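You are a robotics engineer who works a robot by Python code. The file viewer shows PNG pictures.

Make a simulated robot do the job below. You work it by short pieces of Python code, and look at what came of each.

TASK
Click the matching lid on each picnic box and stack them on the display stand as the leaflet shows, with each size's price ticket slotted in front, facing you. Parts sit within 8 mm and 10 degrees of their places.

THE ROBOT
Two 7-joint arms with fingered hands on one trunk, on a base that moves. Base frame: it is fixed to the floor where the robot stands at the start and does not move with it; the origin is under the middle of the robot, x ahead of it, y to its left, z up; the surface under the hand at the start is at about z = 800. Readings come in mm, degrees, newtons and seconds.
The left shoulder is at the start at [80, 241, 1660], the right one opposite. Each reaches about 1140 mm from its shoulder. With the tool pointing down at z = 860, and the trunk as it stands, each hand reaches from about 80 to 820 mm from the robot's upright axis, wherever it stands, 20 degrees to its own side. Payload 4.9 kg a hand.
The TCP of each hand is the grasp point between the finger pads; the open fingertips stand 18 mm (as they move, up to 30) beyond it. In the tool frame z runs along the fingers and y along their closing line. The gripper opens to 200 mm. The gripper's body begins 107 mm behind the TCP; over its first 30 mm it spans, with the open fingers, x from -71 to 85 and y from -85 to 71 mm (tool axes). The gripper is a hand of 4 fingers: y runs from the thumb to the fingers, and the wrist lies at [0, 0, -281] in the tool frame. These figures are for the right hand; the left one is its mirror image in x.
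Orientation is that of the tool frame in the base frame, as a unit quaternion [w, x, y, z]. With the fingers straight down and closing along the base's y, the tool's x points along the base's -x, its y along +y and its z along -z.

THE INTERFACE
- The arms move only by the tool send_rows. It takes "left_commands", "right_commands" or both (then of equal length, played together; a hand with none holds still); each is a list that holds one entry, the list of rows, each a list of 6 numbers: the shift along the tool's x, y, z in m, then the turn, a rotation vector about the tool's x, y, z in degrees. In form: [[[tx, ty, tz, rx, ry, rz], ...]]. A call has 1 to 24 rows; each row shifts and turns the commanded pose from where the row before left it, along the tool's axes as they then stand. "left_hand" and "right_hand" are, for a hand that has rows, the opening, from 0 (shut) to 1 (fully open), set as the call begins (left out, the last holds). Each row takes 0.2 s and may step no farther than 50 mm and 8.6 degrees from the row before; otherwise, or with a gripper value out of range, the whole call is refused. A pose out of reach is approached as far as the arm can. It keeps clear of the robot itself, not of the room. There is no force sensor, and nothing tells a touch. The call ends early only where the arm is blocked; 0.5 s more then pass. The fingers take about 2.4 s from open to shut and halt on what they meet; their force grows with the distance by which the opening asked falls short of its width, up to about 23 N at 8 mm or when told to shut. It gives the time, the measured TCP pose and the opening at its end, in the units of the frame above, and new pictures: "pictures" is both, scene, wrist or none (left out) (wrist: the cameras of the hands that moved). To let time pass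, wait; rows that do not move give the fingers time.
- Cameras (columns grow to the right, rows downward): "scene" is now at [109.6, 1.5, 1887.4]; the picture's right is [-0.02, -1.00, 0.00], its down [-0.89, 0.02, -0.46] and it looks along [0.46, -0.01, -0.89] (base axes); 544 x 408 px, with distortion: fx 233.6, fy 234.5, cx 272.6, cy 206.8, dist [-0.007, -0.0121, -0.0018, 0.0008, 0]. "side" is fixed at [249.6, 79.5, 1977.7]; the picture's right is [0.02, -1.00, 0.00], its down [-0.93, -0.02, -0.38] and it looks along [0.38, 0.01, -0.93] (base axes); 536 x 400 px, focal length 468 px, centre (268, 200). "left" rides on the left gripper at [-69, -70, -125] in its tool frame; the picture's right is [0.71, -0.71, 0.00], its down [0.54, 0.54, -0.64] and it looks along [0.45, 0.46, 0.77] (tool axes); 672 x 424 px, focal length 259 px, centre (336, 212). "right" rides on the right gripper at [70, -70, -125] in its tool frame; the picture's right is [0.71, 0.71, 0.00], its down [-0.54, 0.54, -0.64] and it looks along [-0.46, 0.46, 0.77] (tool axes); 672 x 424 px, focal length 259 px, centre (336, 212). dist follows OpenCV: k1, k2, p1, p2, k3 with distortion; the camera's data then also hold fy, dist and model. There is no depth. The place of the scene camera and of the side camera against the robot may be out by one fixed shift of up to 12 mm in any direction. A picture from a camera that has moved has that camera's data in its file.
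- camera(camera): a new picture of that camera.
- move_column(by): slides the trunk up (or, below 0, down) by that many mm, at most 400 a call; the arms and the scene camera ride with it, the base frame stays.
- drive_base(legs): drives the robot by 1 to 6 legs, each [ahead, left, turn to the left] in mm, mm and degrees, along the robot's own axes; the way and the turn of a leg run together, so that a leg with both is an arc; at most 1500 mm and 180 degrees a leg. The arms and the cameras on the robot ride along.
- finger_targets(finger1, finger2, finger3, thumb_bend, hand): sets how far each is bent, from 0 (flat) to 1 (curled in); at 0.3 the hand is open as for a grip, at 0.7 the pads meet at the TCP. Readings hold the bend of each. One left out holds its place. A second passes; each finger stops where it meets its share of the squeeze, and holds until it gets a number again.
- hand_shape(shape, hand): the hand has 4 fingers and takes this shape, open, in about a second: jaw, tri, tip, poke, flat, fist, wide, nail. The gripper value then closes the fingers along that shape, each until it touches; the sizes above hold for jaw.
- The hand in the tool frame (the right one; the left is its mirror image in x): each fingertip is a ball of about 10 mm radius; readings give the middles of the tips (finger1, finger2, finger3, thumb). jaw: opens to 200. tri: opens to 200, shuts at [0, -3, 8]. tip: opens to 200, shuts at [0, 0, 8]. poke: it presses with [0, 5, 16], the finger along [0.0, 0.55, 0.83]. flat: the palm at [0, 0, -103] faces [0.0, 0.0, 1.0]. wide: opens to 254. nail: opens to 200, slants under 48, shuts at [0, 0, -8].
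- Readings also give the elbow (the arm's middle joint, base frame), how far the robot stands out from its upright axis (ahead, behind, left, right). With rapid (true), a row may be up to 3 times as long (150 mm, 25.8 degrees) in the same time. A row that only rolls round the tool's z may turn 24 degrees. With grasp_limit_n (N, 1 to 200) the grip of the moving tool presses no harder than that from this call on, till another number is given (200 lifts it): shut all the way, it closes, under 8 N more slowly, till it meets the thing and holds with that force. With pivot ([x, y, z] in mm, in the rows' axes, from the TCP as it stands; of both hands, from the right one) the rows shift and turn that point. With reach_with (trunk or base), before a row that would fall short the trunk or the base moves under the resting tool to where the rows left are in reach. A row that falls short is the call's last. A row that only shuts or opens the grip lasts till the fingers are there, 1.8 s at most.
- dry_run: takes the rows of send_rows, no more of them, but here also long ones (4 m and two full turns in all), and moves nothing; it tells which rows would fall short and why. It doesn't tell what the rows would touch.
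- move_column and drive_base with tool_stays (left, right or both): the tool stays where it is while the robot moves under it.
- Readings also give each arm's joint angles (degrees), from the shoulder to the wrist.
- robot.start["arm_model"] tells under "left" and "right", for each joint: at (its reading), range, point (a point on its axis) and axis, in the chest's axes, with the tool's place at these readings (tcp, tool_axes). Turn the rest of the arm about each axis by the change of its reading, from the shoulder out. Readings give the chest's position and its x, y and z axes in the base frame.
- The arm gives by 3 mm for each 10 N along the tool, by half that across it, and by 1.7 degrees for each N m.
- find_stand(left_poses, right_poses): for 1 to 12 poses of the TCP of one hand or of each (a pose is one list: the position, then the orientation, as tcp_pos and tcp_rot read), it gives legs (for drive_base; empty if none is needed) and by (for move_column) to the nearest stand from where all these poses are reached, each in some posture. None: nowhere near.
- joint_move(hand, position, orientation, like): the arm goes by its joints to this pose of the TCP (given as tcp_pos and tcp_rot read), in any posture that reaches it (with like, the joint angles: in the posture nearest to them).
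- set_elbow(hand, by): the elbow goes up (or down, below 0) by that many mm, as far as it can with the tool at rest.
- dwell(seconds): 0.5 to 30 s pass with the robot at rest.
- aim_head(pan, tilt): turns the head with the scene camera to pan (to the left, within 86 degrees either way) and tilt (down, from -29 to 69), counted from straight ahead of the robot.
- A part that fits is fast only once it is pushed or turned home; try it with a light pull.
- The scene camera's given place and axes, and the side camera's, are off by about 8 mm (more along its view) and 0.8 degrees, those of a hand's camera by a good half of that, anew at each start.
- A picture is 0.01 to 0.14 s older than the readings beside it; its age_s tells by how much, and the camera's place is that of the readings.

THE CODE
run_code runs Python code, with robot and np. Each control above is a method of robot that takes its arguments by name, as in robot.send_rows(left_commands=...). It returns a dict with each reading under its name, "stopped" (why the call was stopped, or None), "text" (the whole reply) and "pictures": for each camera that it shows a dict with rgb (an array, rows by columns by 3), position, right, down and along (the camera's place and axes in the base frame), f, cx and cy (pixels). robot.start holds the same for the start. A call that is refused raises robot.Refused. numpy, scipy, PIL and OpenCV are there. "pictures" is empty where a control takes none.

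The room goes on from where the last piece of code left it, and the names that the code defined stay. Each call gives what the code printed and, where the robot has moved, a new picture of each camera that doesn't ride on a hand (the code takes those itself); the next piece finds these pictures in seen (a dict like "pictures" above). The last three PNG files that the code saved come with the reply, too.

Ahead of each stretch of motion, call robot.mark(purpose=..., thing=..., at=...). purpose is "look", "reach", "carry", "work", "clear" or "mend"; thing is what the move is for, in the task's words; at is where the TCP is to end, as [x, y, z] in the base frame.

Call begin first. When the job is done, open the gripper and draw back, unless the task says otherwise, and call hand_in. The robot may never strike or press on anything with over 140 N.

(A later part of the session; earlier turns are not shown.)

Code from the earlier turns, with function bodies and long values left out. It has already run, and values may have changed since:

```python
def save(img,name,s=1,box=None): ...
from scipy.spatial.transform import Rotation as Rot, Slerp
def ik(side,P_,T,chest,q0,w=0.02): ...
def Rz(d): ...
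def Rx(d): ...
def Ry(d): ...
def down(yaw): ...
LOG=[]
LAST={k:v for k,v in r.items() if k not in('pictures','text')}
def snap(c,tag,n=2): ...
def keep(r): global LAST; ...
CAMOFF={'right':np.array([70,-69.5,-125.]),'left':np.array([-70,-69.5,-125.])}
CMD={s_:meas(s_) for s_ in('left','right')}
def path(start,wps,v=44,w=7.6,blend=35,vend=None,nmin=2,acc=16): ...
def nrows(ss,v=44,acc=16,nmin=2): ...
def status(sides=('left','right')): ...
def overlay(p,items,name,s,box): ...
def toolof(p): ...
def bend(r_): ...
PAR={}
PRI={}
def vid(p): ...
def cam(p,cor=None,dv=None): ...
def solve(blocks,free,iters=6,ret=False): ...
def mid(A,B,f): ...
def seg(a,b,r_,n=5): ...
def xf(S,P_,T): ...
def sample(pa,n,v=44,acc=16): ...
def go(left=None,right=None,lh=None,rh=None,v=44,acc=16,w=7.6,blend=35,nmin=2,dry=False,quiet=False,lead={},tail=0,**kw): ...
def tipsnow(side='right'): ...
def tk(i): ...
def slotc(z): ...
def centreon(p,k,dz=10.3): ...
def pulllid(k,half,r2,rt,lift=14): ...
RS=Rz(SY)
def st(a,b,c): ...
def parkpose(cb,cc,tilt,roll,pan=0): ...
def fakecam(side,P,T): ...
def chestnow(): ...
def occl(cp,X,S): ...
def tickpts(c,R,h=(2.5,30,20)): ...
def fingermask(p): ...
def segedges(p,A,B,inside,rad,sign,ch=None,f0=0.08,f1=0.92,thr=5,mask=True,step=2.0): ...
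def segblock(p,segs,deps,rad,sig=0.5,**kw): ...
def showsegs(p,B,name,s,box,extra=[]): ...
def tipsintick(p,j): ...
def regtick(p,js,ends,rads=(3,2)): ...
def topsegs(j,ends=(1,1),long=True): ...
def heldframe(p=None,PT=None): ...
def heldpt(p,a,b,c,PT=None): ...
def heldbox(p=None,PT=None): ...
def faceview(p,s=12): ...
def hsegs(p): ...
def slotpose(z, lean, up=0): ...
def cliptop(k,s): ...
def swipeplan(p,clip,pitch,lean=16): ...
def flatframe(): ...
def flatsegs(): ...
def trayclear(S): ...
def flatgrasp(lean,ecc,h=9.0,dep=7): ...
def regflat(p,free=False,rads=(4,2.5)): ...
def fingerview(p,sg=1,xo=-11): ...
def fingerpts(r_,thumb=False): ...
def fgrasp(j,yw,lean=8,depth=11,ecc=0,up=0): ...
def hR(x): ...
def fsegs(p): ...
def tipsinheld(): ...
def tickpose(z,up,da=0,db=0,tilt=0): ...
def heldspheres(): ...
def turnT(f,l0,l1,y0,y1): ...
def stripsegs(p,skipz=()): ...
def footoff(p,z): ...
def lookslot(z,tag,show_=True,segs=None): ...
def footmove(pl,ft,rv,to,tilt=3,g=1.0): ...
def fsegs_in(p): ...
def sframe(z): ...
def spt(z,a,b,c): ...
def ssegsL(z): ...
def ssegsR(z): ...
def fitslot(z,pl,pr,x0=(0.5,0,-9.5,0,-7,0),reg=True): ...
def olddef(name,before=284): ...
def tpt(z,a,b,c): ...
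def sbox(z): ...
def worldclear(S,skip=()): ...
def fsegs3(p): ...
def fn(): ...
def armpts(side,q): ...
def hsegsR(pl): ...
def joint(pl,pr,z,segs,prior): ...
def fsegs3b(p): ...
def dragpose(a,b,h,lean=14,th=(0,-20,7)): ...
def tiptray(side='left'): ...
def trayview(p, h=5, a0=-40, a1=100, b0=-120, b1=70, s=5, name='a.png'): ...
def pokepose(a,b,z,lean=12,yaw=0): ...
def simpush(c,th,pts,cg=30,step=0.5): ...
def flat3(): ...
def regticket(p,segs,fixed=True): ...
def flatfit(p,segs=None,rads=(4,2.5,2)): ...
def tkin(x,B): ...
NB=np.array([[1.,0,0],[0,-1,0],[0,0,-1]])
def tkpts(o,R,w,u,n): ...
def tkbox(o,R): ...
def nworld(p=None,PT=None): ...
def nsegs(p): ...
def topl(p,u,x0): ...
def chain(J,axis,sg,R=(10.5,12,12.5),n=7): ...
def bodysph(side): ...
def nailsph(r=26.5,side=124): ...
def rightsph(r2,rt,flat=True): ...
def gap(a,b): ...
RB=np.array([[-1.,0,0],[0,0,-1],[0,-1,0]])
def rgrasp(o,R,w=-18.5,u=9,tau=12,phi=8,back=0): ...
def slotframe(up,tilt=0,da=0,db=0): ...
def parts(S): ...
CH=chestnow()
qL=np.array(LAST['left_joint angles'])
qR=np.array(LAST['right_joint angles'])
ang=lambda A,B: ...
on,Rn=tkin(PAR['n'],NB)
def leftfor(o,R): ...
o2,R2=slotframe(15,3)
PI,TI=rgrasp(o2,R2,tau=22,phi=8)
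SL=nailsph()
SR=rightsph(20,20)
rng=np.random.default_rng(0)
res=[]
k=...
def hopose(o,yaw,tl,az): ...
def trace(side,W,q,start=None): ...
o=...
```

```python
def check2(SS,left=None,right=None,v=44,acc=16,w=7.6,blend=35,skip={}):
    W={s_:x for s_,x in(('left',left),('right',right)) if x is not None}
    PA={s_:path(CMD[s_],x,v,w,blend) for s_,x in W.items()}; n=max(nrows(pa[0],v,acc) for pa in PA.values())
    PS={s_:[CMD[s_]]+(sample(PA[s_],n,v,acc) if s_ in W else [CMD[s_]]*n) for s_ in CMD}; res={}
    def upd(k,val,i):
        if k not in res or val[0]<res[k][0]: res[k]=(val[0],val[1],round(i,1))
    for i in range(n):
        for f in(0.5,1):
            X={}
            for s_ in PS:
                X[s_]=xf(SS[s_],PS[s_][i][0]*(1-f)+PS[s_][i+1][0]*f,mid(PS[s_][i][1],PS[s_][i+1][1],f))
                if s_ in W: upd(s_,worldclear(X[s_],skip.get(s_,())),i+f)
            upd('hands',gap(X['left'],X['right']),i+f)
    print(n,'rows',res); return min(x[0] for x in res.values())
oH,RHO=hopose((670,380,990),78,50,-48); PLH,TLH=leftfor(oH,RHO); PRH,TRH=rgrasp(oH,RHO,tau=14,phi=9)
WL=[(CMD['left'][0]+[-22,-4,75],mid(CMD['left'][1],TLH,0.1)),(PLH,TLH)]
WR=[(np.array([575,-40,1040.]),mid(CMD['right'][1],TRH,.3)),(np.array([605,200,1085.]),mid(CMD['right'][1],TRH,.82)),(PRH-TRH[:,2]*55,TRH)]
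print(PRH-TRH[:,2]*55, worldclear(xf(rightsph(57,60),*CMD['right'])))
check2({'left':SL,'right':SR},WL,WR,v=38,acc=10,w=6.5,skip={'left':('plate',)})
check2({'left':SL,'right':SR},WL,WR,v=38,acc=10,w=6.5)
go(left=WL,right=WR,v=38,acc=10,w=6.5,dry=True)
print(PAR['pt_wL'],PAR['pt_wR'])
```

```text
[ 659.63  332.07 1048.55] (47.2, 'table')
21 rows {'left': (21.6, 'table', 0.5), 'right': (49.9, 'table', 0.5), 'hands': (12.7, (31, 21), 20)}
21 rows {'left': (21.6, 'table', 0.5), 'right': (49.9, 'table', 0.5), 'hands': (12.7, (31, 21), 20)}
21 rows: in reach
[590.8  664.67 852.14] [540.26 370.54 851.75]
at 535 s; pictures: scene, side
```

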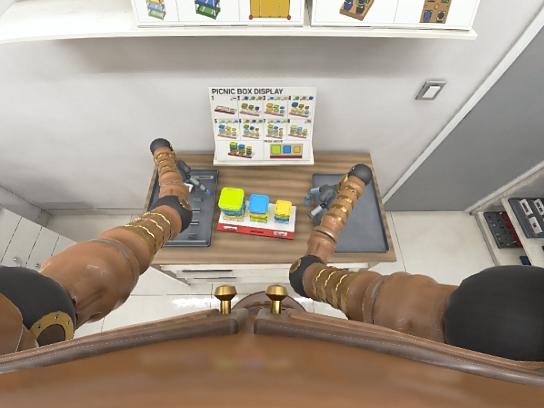

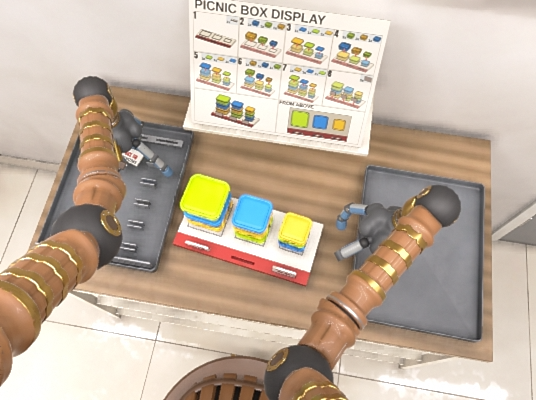

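```python
WR[-1]=(PRH-TRH[:,2]*75,TRH); WR[1]=(np.array([605,190,1095.]),WR[1][1])
ok=check2({'left':SL,'right':SR},WL,WR,v=38,acc=10,w=6.5)
if ok>10:
    robot.mark(purpose='reach',thing='MEDIUM price ticket',at=[float(x) for x in WR[-1][0]])
    keep(robot.finger_targets(finger3=0.0,finger2=bend(21),thumb_bend=bend(21),hand='right'))
    robot.mark(purpose='carry',thing='MEDIUM price ticket',at=[float(x) for x in PLH])
    go(left=WL,right=WR,v=38,acc=10,w=6.5)
    pl=snap('left','ho1'); pr=snap('right','ho1'); save(pl['rgb'],'a.png',2); save(pr['rgb'],'b.png',2)
```

```text
21 rows {'left': (21.6, 'table', 0.5), 'right': (49.9, 'table', 0.5), 'hands': (17.9, (33, 21), 21)}
left t 543.9 pos [662.3 379.3 984.2] err [ 1.29 -2.59  0.15] rot err [ 0.11 -0.24 -0.42] w 33.8 nail bend [0.22, 0.69, 0.23, 0.58] 
   tips [[-120.4, -0.2, 3.8], [-1.1, 25.9, -8.1], [120.9, -0.3, 4.2], [0.4, -27.0, -8.4]] q [1.6, -14.4, 24.1, 108.6, 51.3, -73.3, 57.7] chest z 1611.5
right t 543.9 pos [ 653.6  320.6 1061.3] err [ 0.86  1.41 -0.91] rot err [-0.36 -0.13  0.47] w 47.6 fingers bend [0.75, 0.65, 0.0, 0.65] 
   tips [[34.9, 0.0, -38.6], [-0.3, 22.8, 7.9], [-140.6, 0.9, -10.2], [0.6, -22.5, 9.6]] q [-79.8, 80.0, 129.8, 101.0, -21.5, -74.7, 6.5] chest z 1611.5
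at 544 s; pictures: scene, side, a.png, b.png
```

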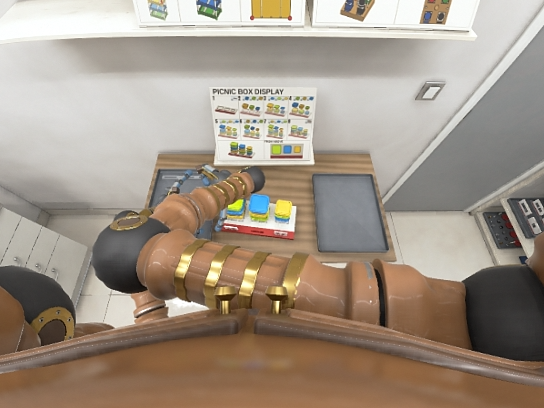

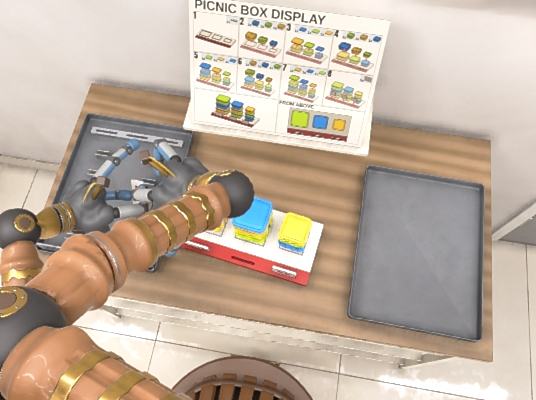

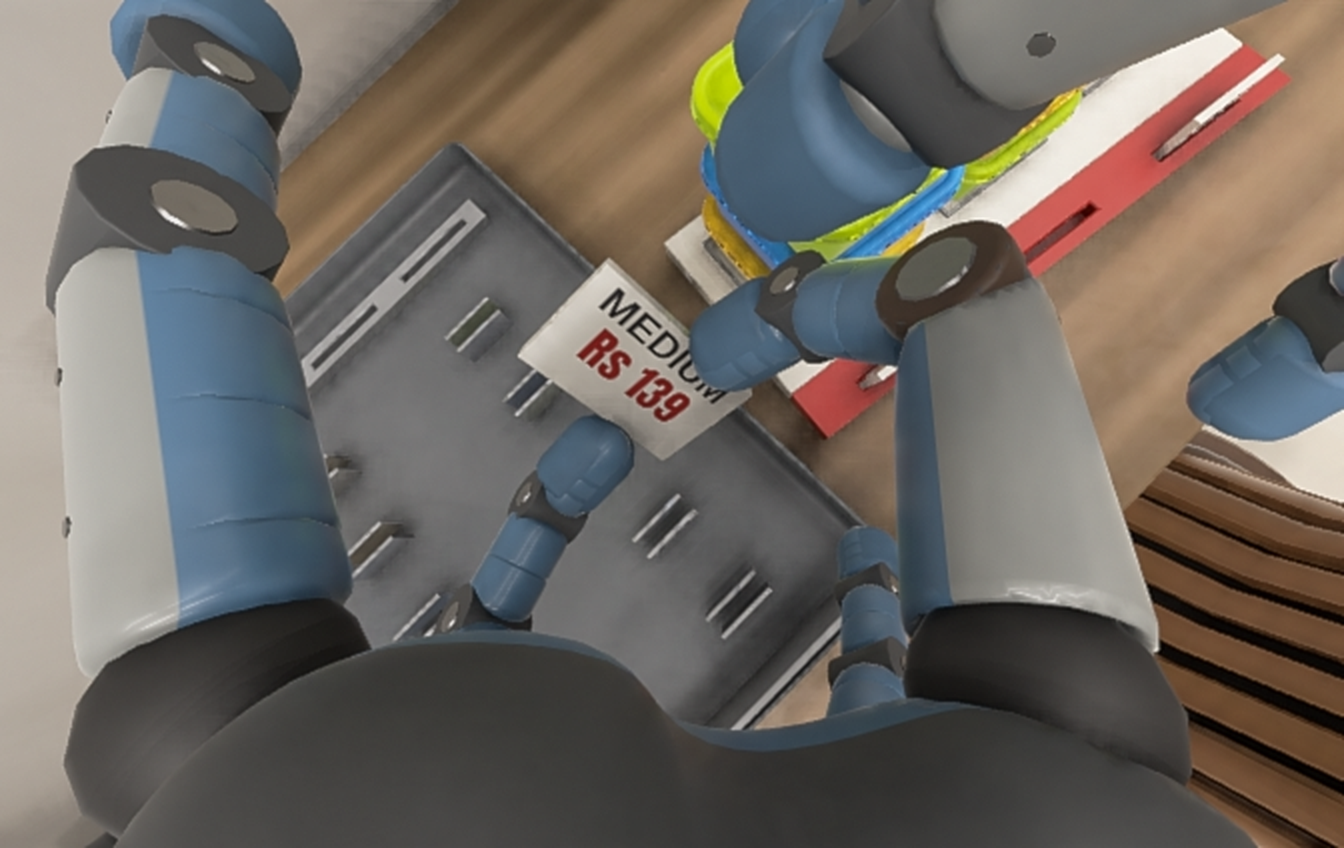

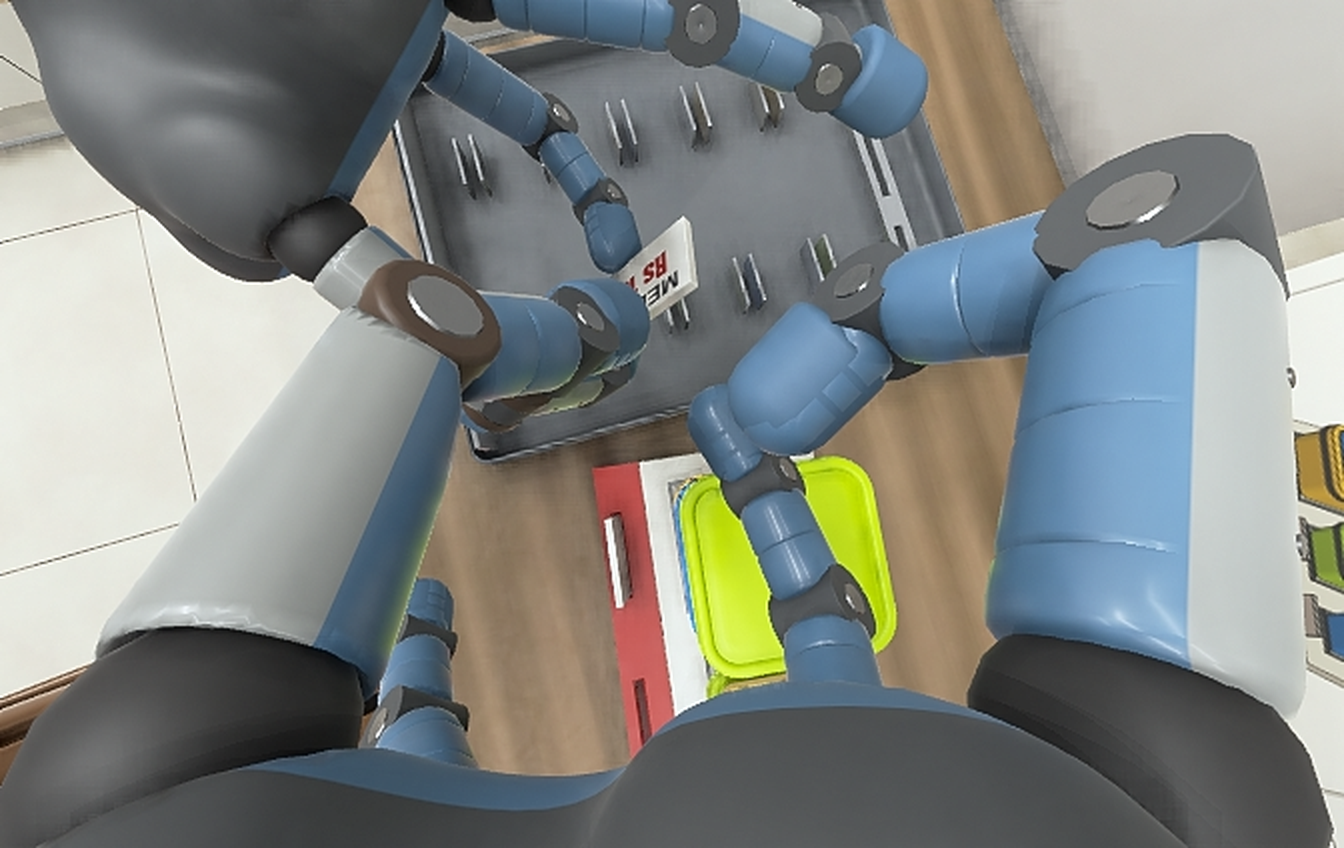

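```python
def nsegs2(p):
    o,R=nworld(p); f=lambda w,u:tkpts(o,R,w,u,1); c=f(0,0); m=dict(mask=False)
    return [(f(-1,-1),f(0,-1),c,1,m),(f(.75,-1),f(1,-1),c,1,dict(mask=False,step=1)),(f(-1,1),f(-.2,1),c,1,m),(f(-1,-1),f(-1,1),c,1,m),(f(1,-1),f(1,.6),c,1,m)]
PRI['n']=(PAR['n'].copy(),np.array([2,2,2,3,3,3.]))
for rad in(3,1.5):
    b=segblock(pl,lambda:nsegs2(pl),['n','tdim'],rad); sd=solve([b],['n'],6)
print(PAR['n'],np.bincount(b[0].idx),np.median(np.abs(b[0]())))
showsegs(pl,[b],'a.png',7,(240,110,400,250))
o,R=nworld(pl); X=tkbox(o,R)
overlay(pr,[('line',X[[0,2,6,4]]),('line',X[[1,3,7,5]])],'b.png',12,(290,95,370,175))
save(pr['rgb'],'c.png',12,(290,95,370,175))
```

```text
[-11.87  -1.68   1.13   0.78   0.62   0.08] [19  8 18 27 18] 0.11834378380250918
at 544 s; pictures: a.png, b.png, c.png
```

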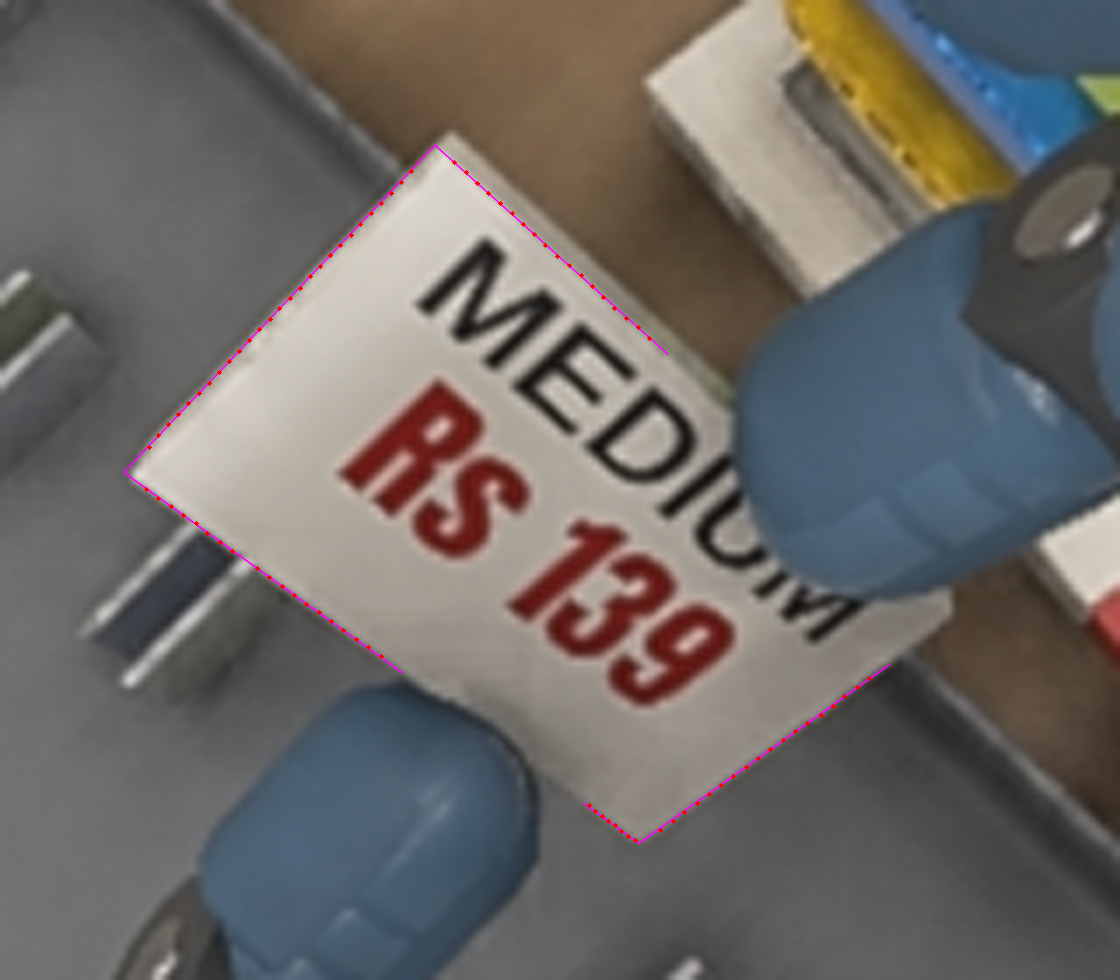

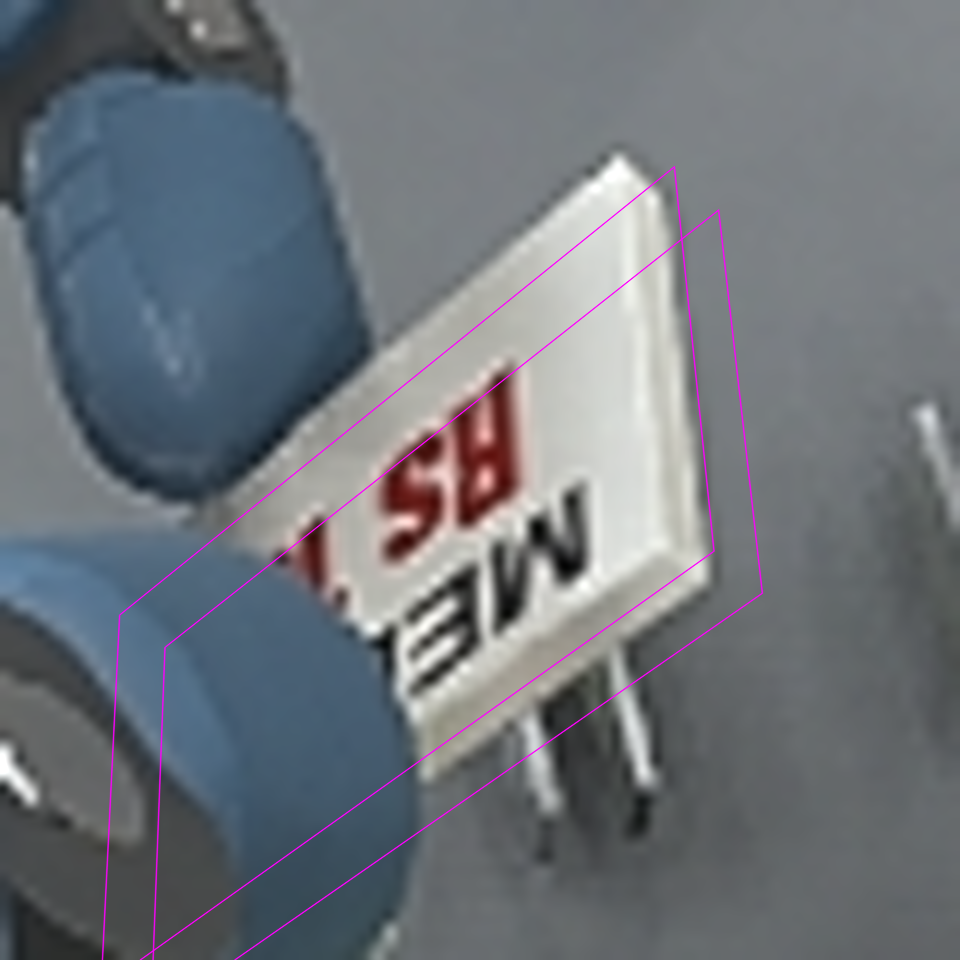

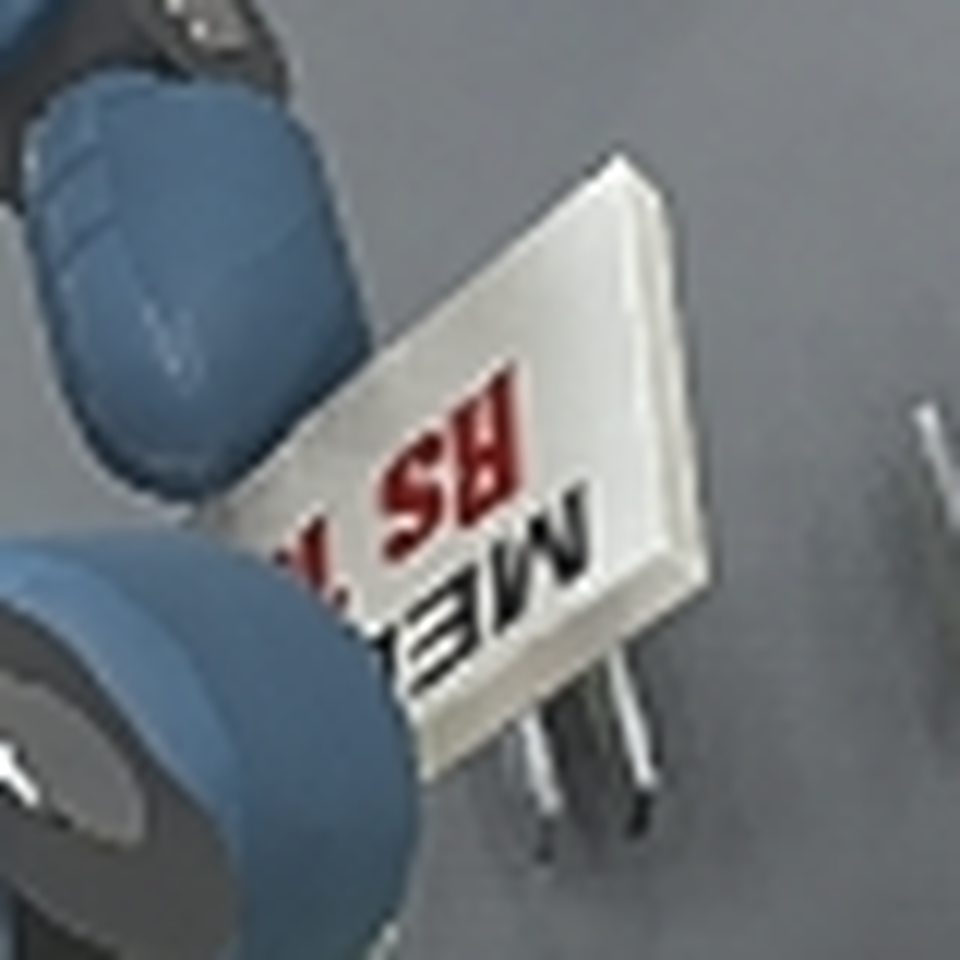

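```python
def rsegs(fr,w1=0.0,w2=0.0):
    o,R=fr(); f=lambda w,u,n:tkpts(o,R,w,u,n); c=f(0,0,0); m=dict(mask=False,step=1.5)
    return [(f(-1,-1,1),f(w1,-1,1),c,1,m),(f(-1,-1,-1),f(-1,1,-1),c,1,m),(f(-1,1,-1),f(w2,1,-1),c,1,m),(f(-1,-1,1),f(-1,-1,-1),c,1,dict(mask=False,step=.5,f0=.3,f1=.7))]
PAR[vid(pr)][:]=0; PRI[vid(pr)]=(np.zeros(6),np.array([2,2,2,.2,.2,.2]))
for rad in(6,3,1.5):
    b=segblock(pr,lambda:rsegs(lambda:nworld(pl),0,-.2),[],rad); sd=solve([b],[vid(pr)],6)
print(PAR[vid(pr)],np.bincount(b[0].idx),np.median(np.abs(b[0]())))
def aimright(pl,pr,back,**kw):
    o,R=nworld(pl); O,T=toolof(pr); Pg,Tg=rgrasp(o,R,back=back,**kw); P0,T0=CMD['right']
    print('right tips in ticket (w,u,n)',[(R.T@(O+T@np.array(LAST['right_fingertips'][i])-o)).round(1) for i in(1,3)],'left tips',[(R.T@(toolof(pl)[0]+toolof(pl)[1]@np.array(LAST['left_fingertips'][i])-o)).round(1) for i in(1,3)])
    return P0+Pg-O,Tg@T.T@T0
G=dict(w=-18.5,u=9.5,tau=14,phi=9)
P1,T1=aimright(pl,pr,24,**G); print(P1-CMD['right'][0],ang(T1,CMD['right'][1]))
robot.mark(purpose='reach',thing='MEDIUM price ticket',at=[float(x) for x in P1])
go(right=[(P1,T1)],v=16,acc=8)
pl=snap('left','ho2'); pr=snap('right','ho2'); save(pl['rgb'],'a.png',4,(230,40,490,260))
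o,R=nworld(pl); X=tkbox(o,R); PAR[vid(pr)][:]=PAR[vid([x for x in LOG if x.get('tag')=='ho1'][1])]
overlay(pr,[('line',X[[0,2,6,4]]),('line',X[[1,3,7,5]])],'b.png',8,(260,100,390,230))
```

```text
[ 2.65 -1.76 -0.21 -0.07 -0.11 -0.11] [17 17 14  4] 0.1426988724737757
right tips in ticket (w,u,n) [array([-30. ,  81.4,  -5.9]), array([-28.1,  69.2,  37.7])] left tips [array([ 10.9, -27.4,   9.5]), array([12.3, 25.5,  9. ])]
[ 15.61  29.34 -30.69] 1.1037200976684785
right t 545.1 pos [ 668.5  348.7 1030.2] err [ 0.16  0.17 -1.32] rot err [-0.48 -0.02  0.03] w 47.6 fingers bend [0.75, 0.65, 0.0, 0.65] 
   tips [[34.9, 0.0, -38.6], [-0.3, 22.8, 7.9], [-140.6, 0.9, -10.2], [0.6, -22.5, 9.6]] q [-80.6, 76.4, 128.7, 93.9, -19.3, -69.4, 11.4] chest z 1608.9
at 545 s; pictures: scene, side, a.png, b.png
```

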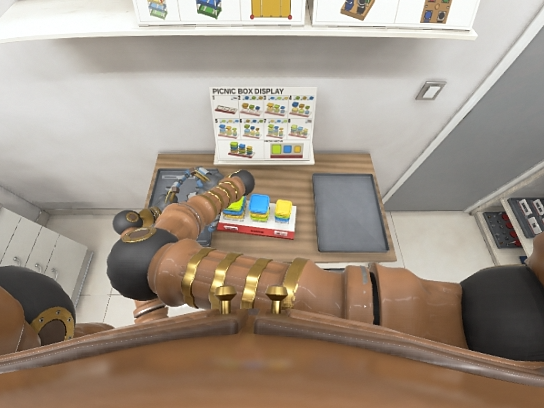

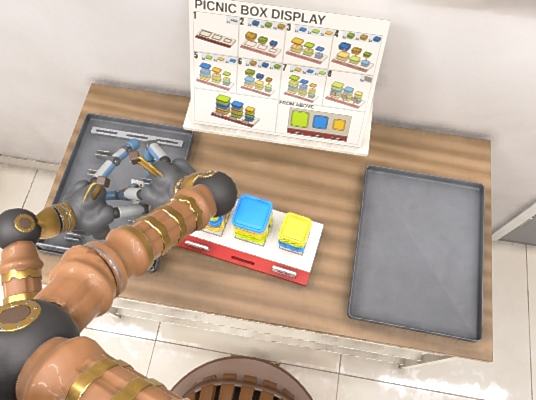

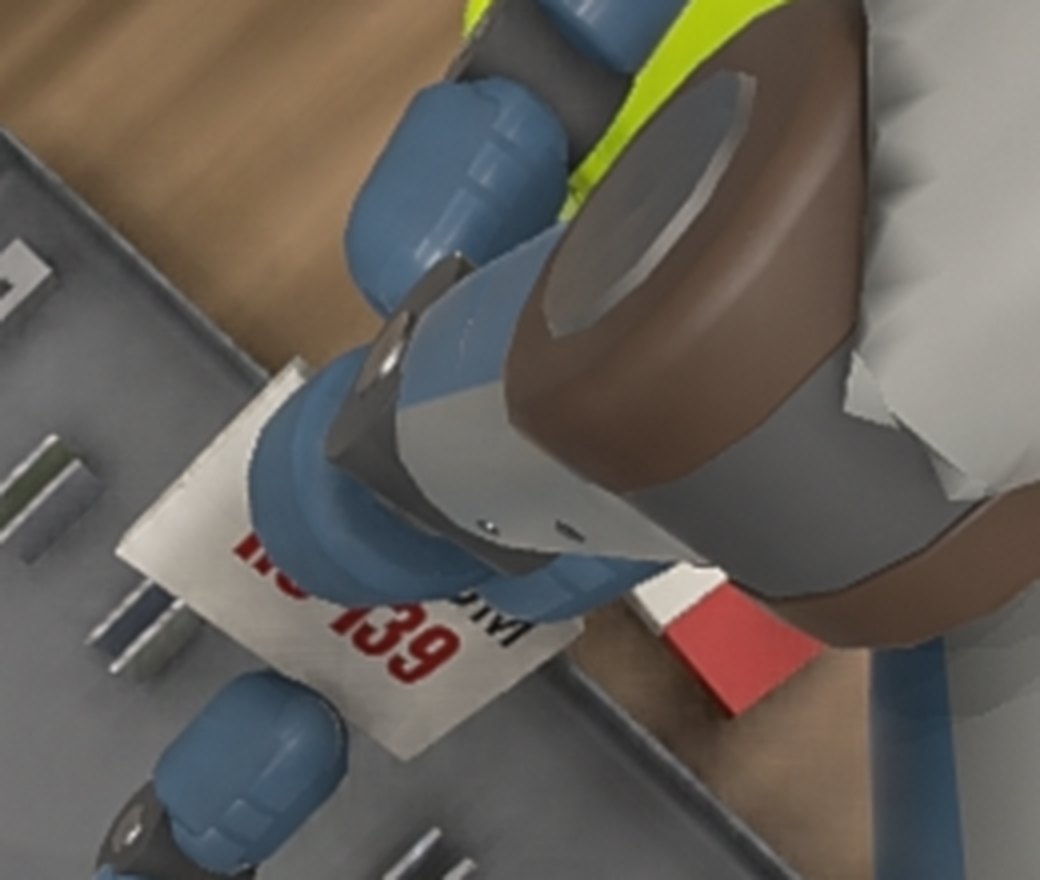

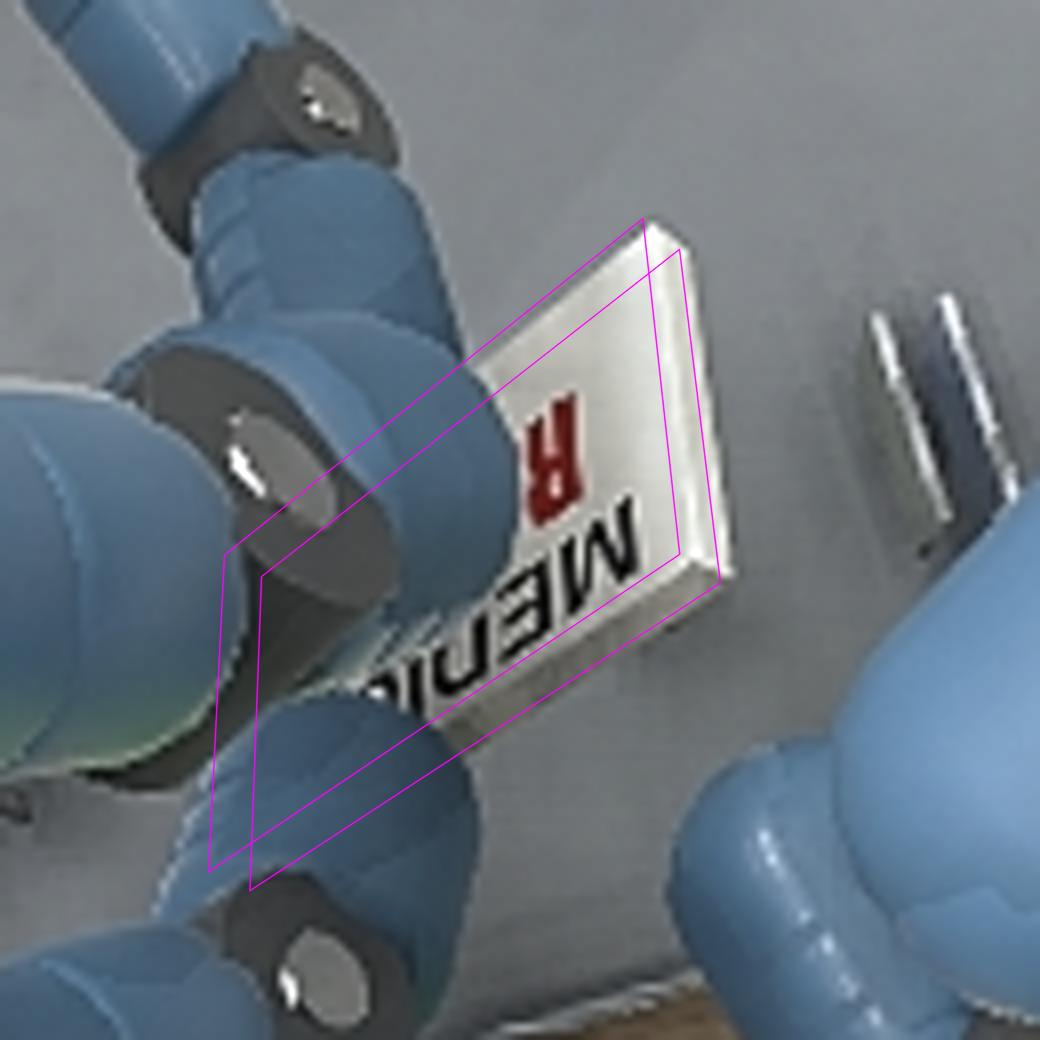

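```python
PRI[vid(pr)]=(PAR[vid(pr)].copy(),np.array([1.5,1.5,1.5,.2,.2,.2]))
for rad in(3,1.5):
    b=segblock(pr,lambda:rsegs(lambda:nworld(pl),-.3,0.1),[],rad); sd=solve([b],[vid(pr)],6)
print(PAR[vid(pr)],np.bincount(b[0].idx),np.median(np.abs(b[0]())))
P1,T1=aimright(pl,pr,0,**G); print(P1-CMD['right'][0],ang(T1,CMD['right'][1]))
def ballring(p,c,r=10):
    d=c-cam(p)['position']; d/=np.linalg.norm(d); a=np.cross(d,[0,0,1.]); a/=np.linalg.norm(a); b_=np.cross(d,a); t=np.radians(np.arange(0,360,15))
    return c+r*(np.cos(t)[:,None]*a+np.sin(t)[:,None]*b_)
O,T=toolof(pr); OL,TL=toolof(pl); o,R=nworld(pl); X=tkbox(o,R)
tips=[O+T@np.array(LAST['right_fingertips'][i]) for i in(1,3)]+[OL+TL@np.array(LAST['left_fingertips'][i]) for i in(1,3)]
overlay(pl,[('line',ballring(pl,c)) for c in tips]+[('line',X[[0,2,6,4]])],'a.png',4,(230,40,490,260))
overlay(pr,[('line',ballring(pr,c)) for c in tips]+[('line',X[[0,2,6,4]])],'b.png',7,(260,100,400,250))
```

```text
[ 1.47 -1.94  1.62  0.05 -0.09 -0.11] [14 23  8  4] 0.20775506273505304
right tips in ticket (w,u,n) [array([-21.9,  39.3, -16.4]), array([-21. ,  26.4,  27. ])] left tips [array([ 10.9, -27.4,   9.5]), array([12.3, 25.5,  9. ])]
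[  9.32  16.26 -16.36] 0.42547872278091026
at 545 s; pictures: a.png, b.png
```

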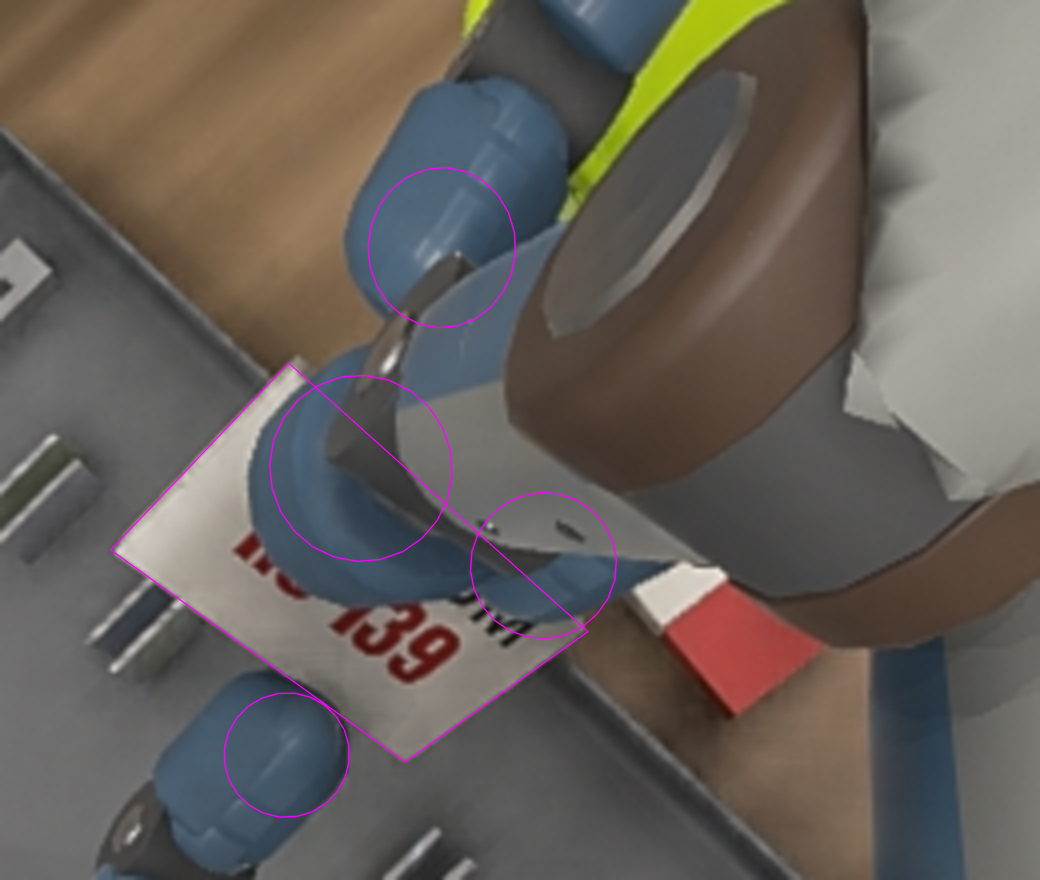

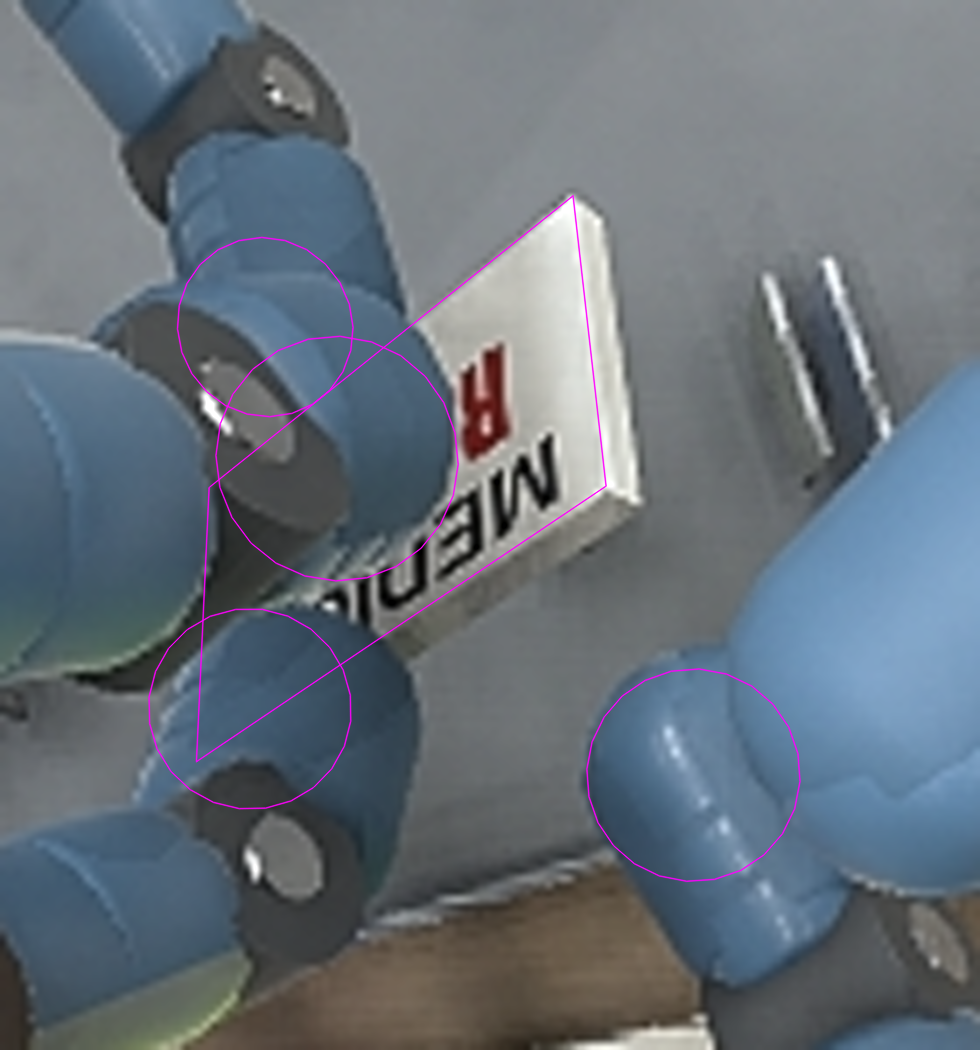

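```python
G=dict(w=-18,u=10.3,tau=14,phi=9)
P1,T1=aimright(pl,pr,0,**G)
robot.mark(purpose='reach',thing='MEDIUM price ticket',at=[float(x) for x in P1])
go(right=[(P1,T1)],v=10,acc=5)
pl=snap('left','ho3'); prv=pr; pr=snap('right','ho3')
PAR[vid(pr)][:]=PAR[vid(prv)]; PRI[vid(pr)]=(PAR[vid(pr)].copy(),np.array([1.5,1.5,1.5,.2,.2,.2]))
for rad in(3,1.5):
    b=segblock(pr,lambda:rsegs(lambda:nworld(pl),-.8,0.0),[],rad); sd=solve([b],[vid(pr)],6)
print(PAR[vid(pr)],np.bincount(b[0].idx),np.median(np.abs(b[0]())))
P2,T2=aimright(pl,pr,0,**G); print(P2-CMD['right'][0])
O,T=toolof(pr); OL,TL=toolof(pl); o,R=nworld(pl); X=tkbox(o,R)
tips=[O+T@np.array(LAST['right_fingertips'][i]) for i in(1,3)]+[OL+TL@np.array(LAST['left_fingertips'][i]) for i in(1,3)]
overlay(pl,[('line',ballring(pl,c)) for c in tips]+[('line',X[[0,2,6,4]])],'a.png',4,(230,40,490,260))
overlay(pr,[('line',ballring(pr,c)) for c in tips]+[('line',X[[0,2,6,4]])],'b.png',7,(260,100,400,250))
```

```text
right tips in ticket (w,u,n) [array([-21.9,  39.3, -16.4]), array([-21. ,  26.4,  27. ])] left tips [array([ 10.9, -27.4,   9.5]), array([12.3, 25.5,  9. ])]
right t 546.2 pos [ 677.7  364.4 1014.1] err [ 0.72  0.25 -1.11] rot err [-0.31 -0.15  0.41] w 47.6 fingers bend [0.75, 0.65, 0.0, 0.65] 
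   tips [[34.9, 0.0, -38.6], [-0.3, 22.8, 7.9], [-140.6, 0.9, -10.2], [0.6, -22.5, 9.6]] q [-79.5, 75.0, 128.6, 89.3, -19.3, -67.3, 12.0] chest z 1608.9
[ 1.67 -2.73  1.53  0.   -0.13 -0.18] [ 4 26  3  5] 0.19116607853716838
right tips in ticket (w,u,n) [array([-20.6,  16.8, -21.2]), array([-19.5,   4.4,  22.4])] left tips [array([ 10.9, -27.4,   9.5]), array([12.3, 25.5,  9. ])]
[-0.75  0.31 -2.25]
at 546 s; pictures: scene, side, a.png, b.png
```

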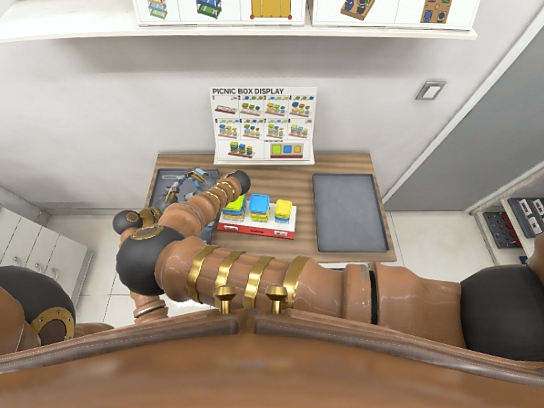

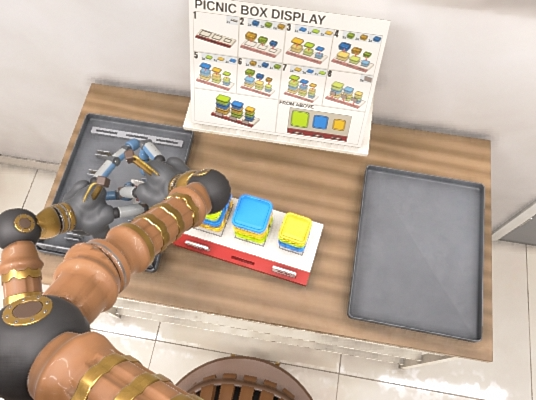

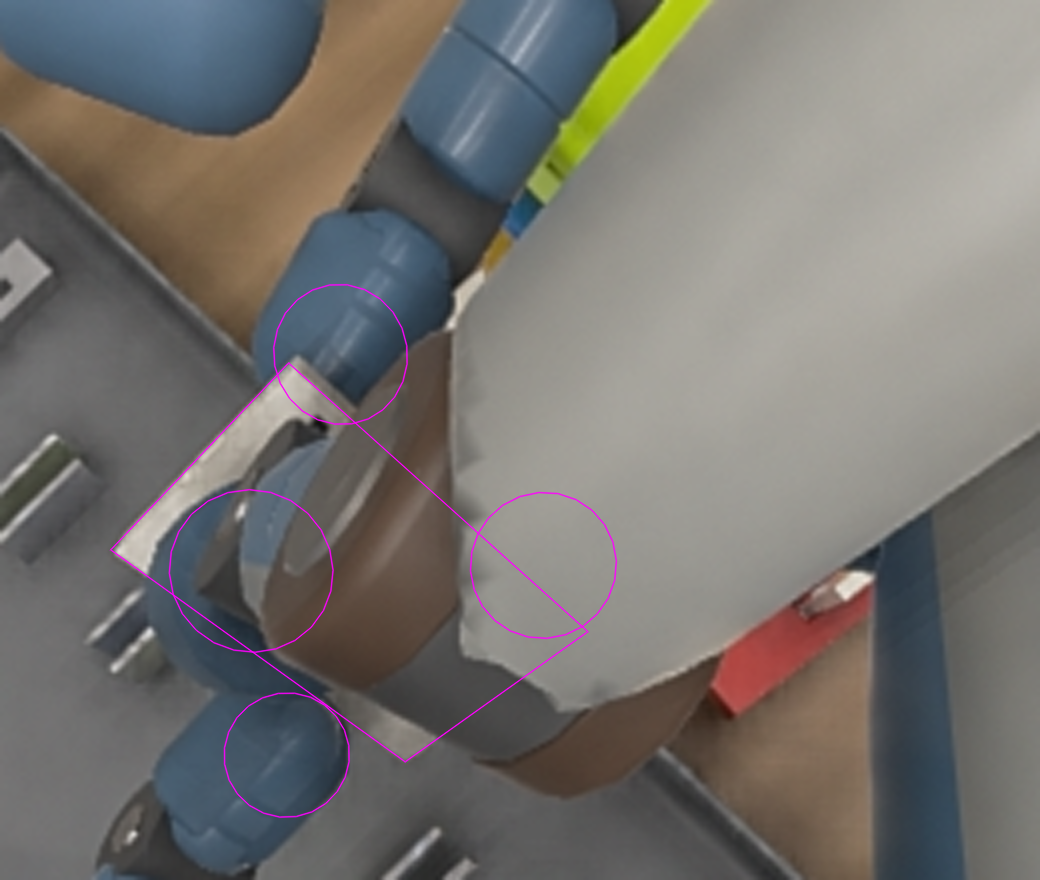

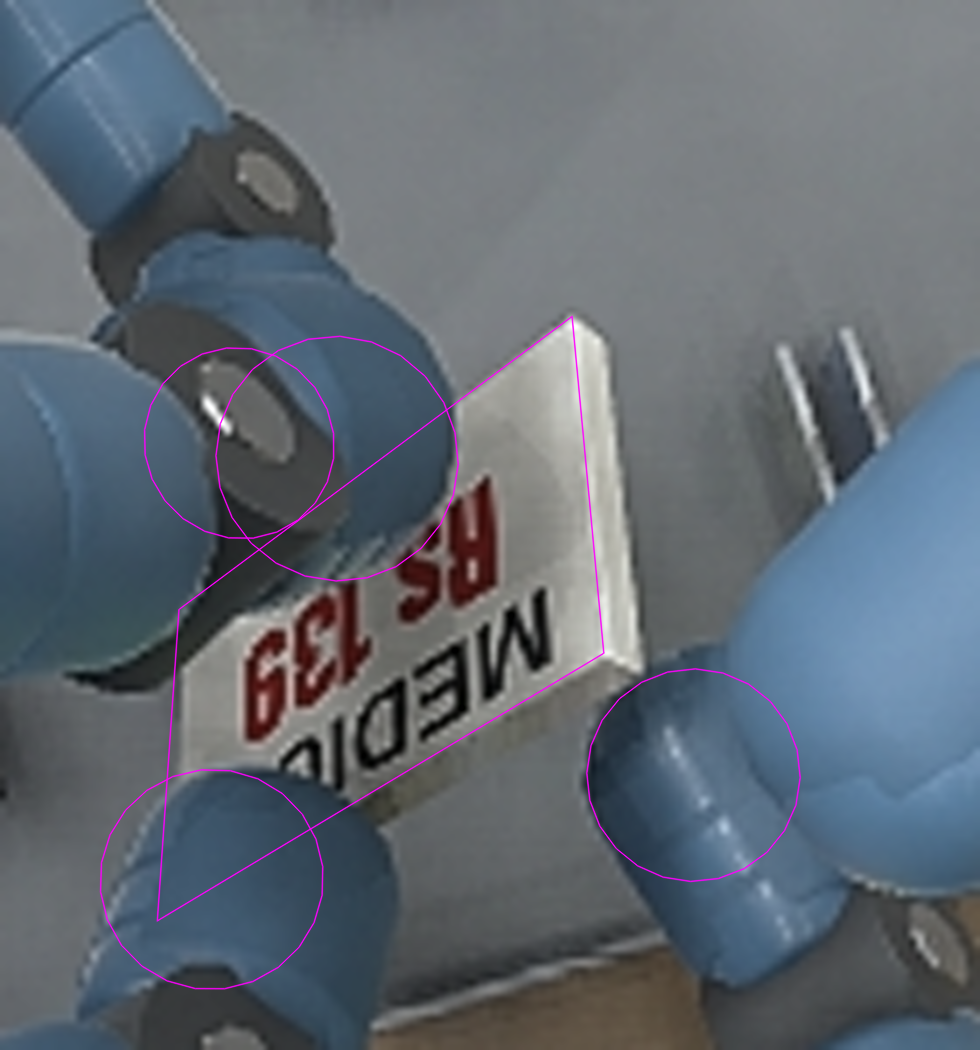

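```python
P2,T2=aimright(pl,pr,0,w=-18,u=9,tau=14,phi=9); print(P2-CMD['right'][0])
robot.mark(purpose='reach',thing='MEDIUM price ticket',at=[float(x) for x in P2])
go(right=[(P2,CMD['right'][1])],v=4,acc=4,nmin=1,quiet=True)
keep(robot.finger_targets(finger2=bend(8),thumb_bend=bend(11),hand='right')); status()
pl=snap('left','ho4'); prv=pr; pr=snap('right','ho4'); save(pl['rgb'],'a.png',4,(230,40,490,260)); save(pr['rgb'],'b.png',7,(260,100,400,250)); print(tipsnow('right'))
```

```text
right tips in ticket (w,u,n) [array([-20.6,  16.8, -21.2]), array([-19.5,   4.4,  22.4])] left tips [array([ 10.9, -27.4,   9.5]), array([12.3, 25.5,  9. ])]
[-0.27  1.37 -2.84]
left t 548.1 pos [662.1 379.6 984.3] err [ 1.09 -2.29  0.25] rot err [-0.03 -0.27 -0.47] w 33.7 nail bend [0.22, 0.69, 0.23, 0.58] 
   tips [[-120.4, -0.2, 3.8], [-1.1, 25.9, -8.1], [120.9, -0.3, 4.2], [-0.6, -26.7, -9.2]] q [1.7, -14.4, 24.1, 108.9, 51.3, -73.5, 58.0] chest z 1608.9
right t 548.1 pos [ 676.9  366.6 1010.5] err [ 0.19  1.09 -1.87] rot err [-0.24 -0.18  0.17] w 45.7 fingers bend [0.75, 0.7, 0.0, 0.69] 
   tips [[34.9, 0.0, -38.6], [-0.1, 9.1, 8.8], [-140.6, 0.9, -10.2], [-0.3, -14.2, 9.6]] q [-79.6, 74.7, 128.8, 88.8, -18.9, -66.9, 12.0] chest z 1608.9
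[[  33.9   -0.5  -37. ]
 [  -1.     9.4   12. ]
 [-141.7    0.5   -7.2]
 [  -0.8  -14.4   11.9]]
at 548 s; pictures: scene, side, a.png, b.png
```

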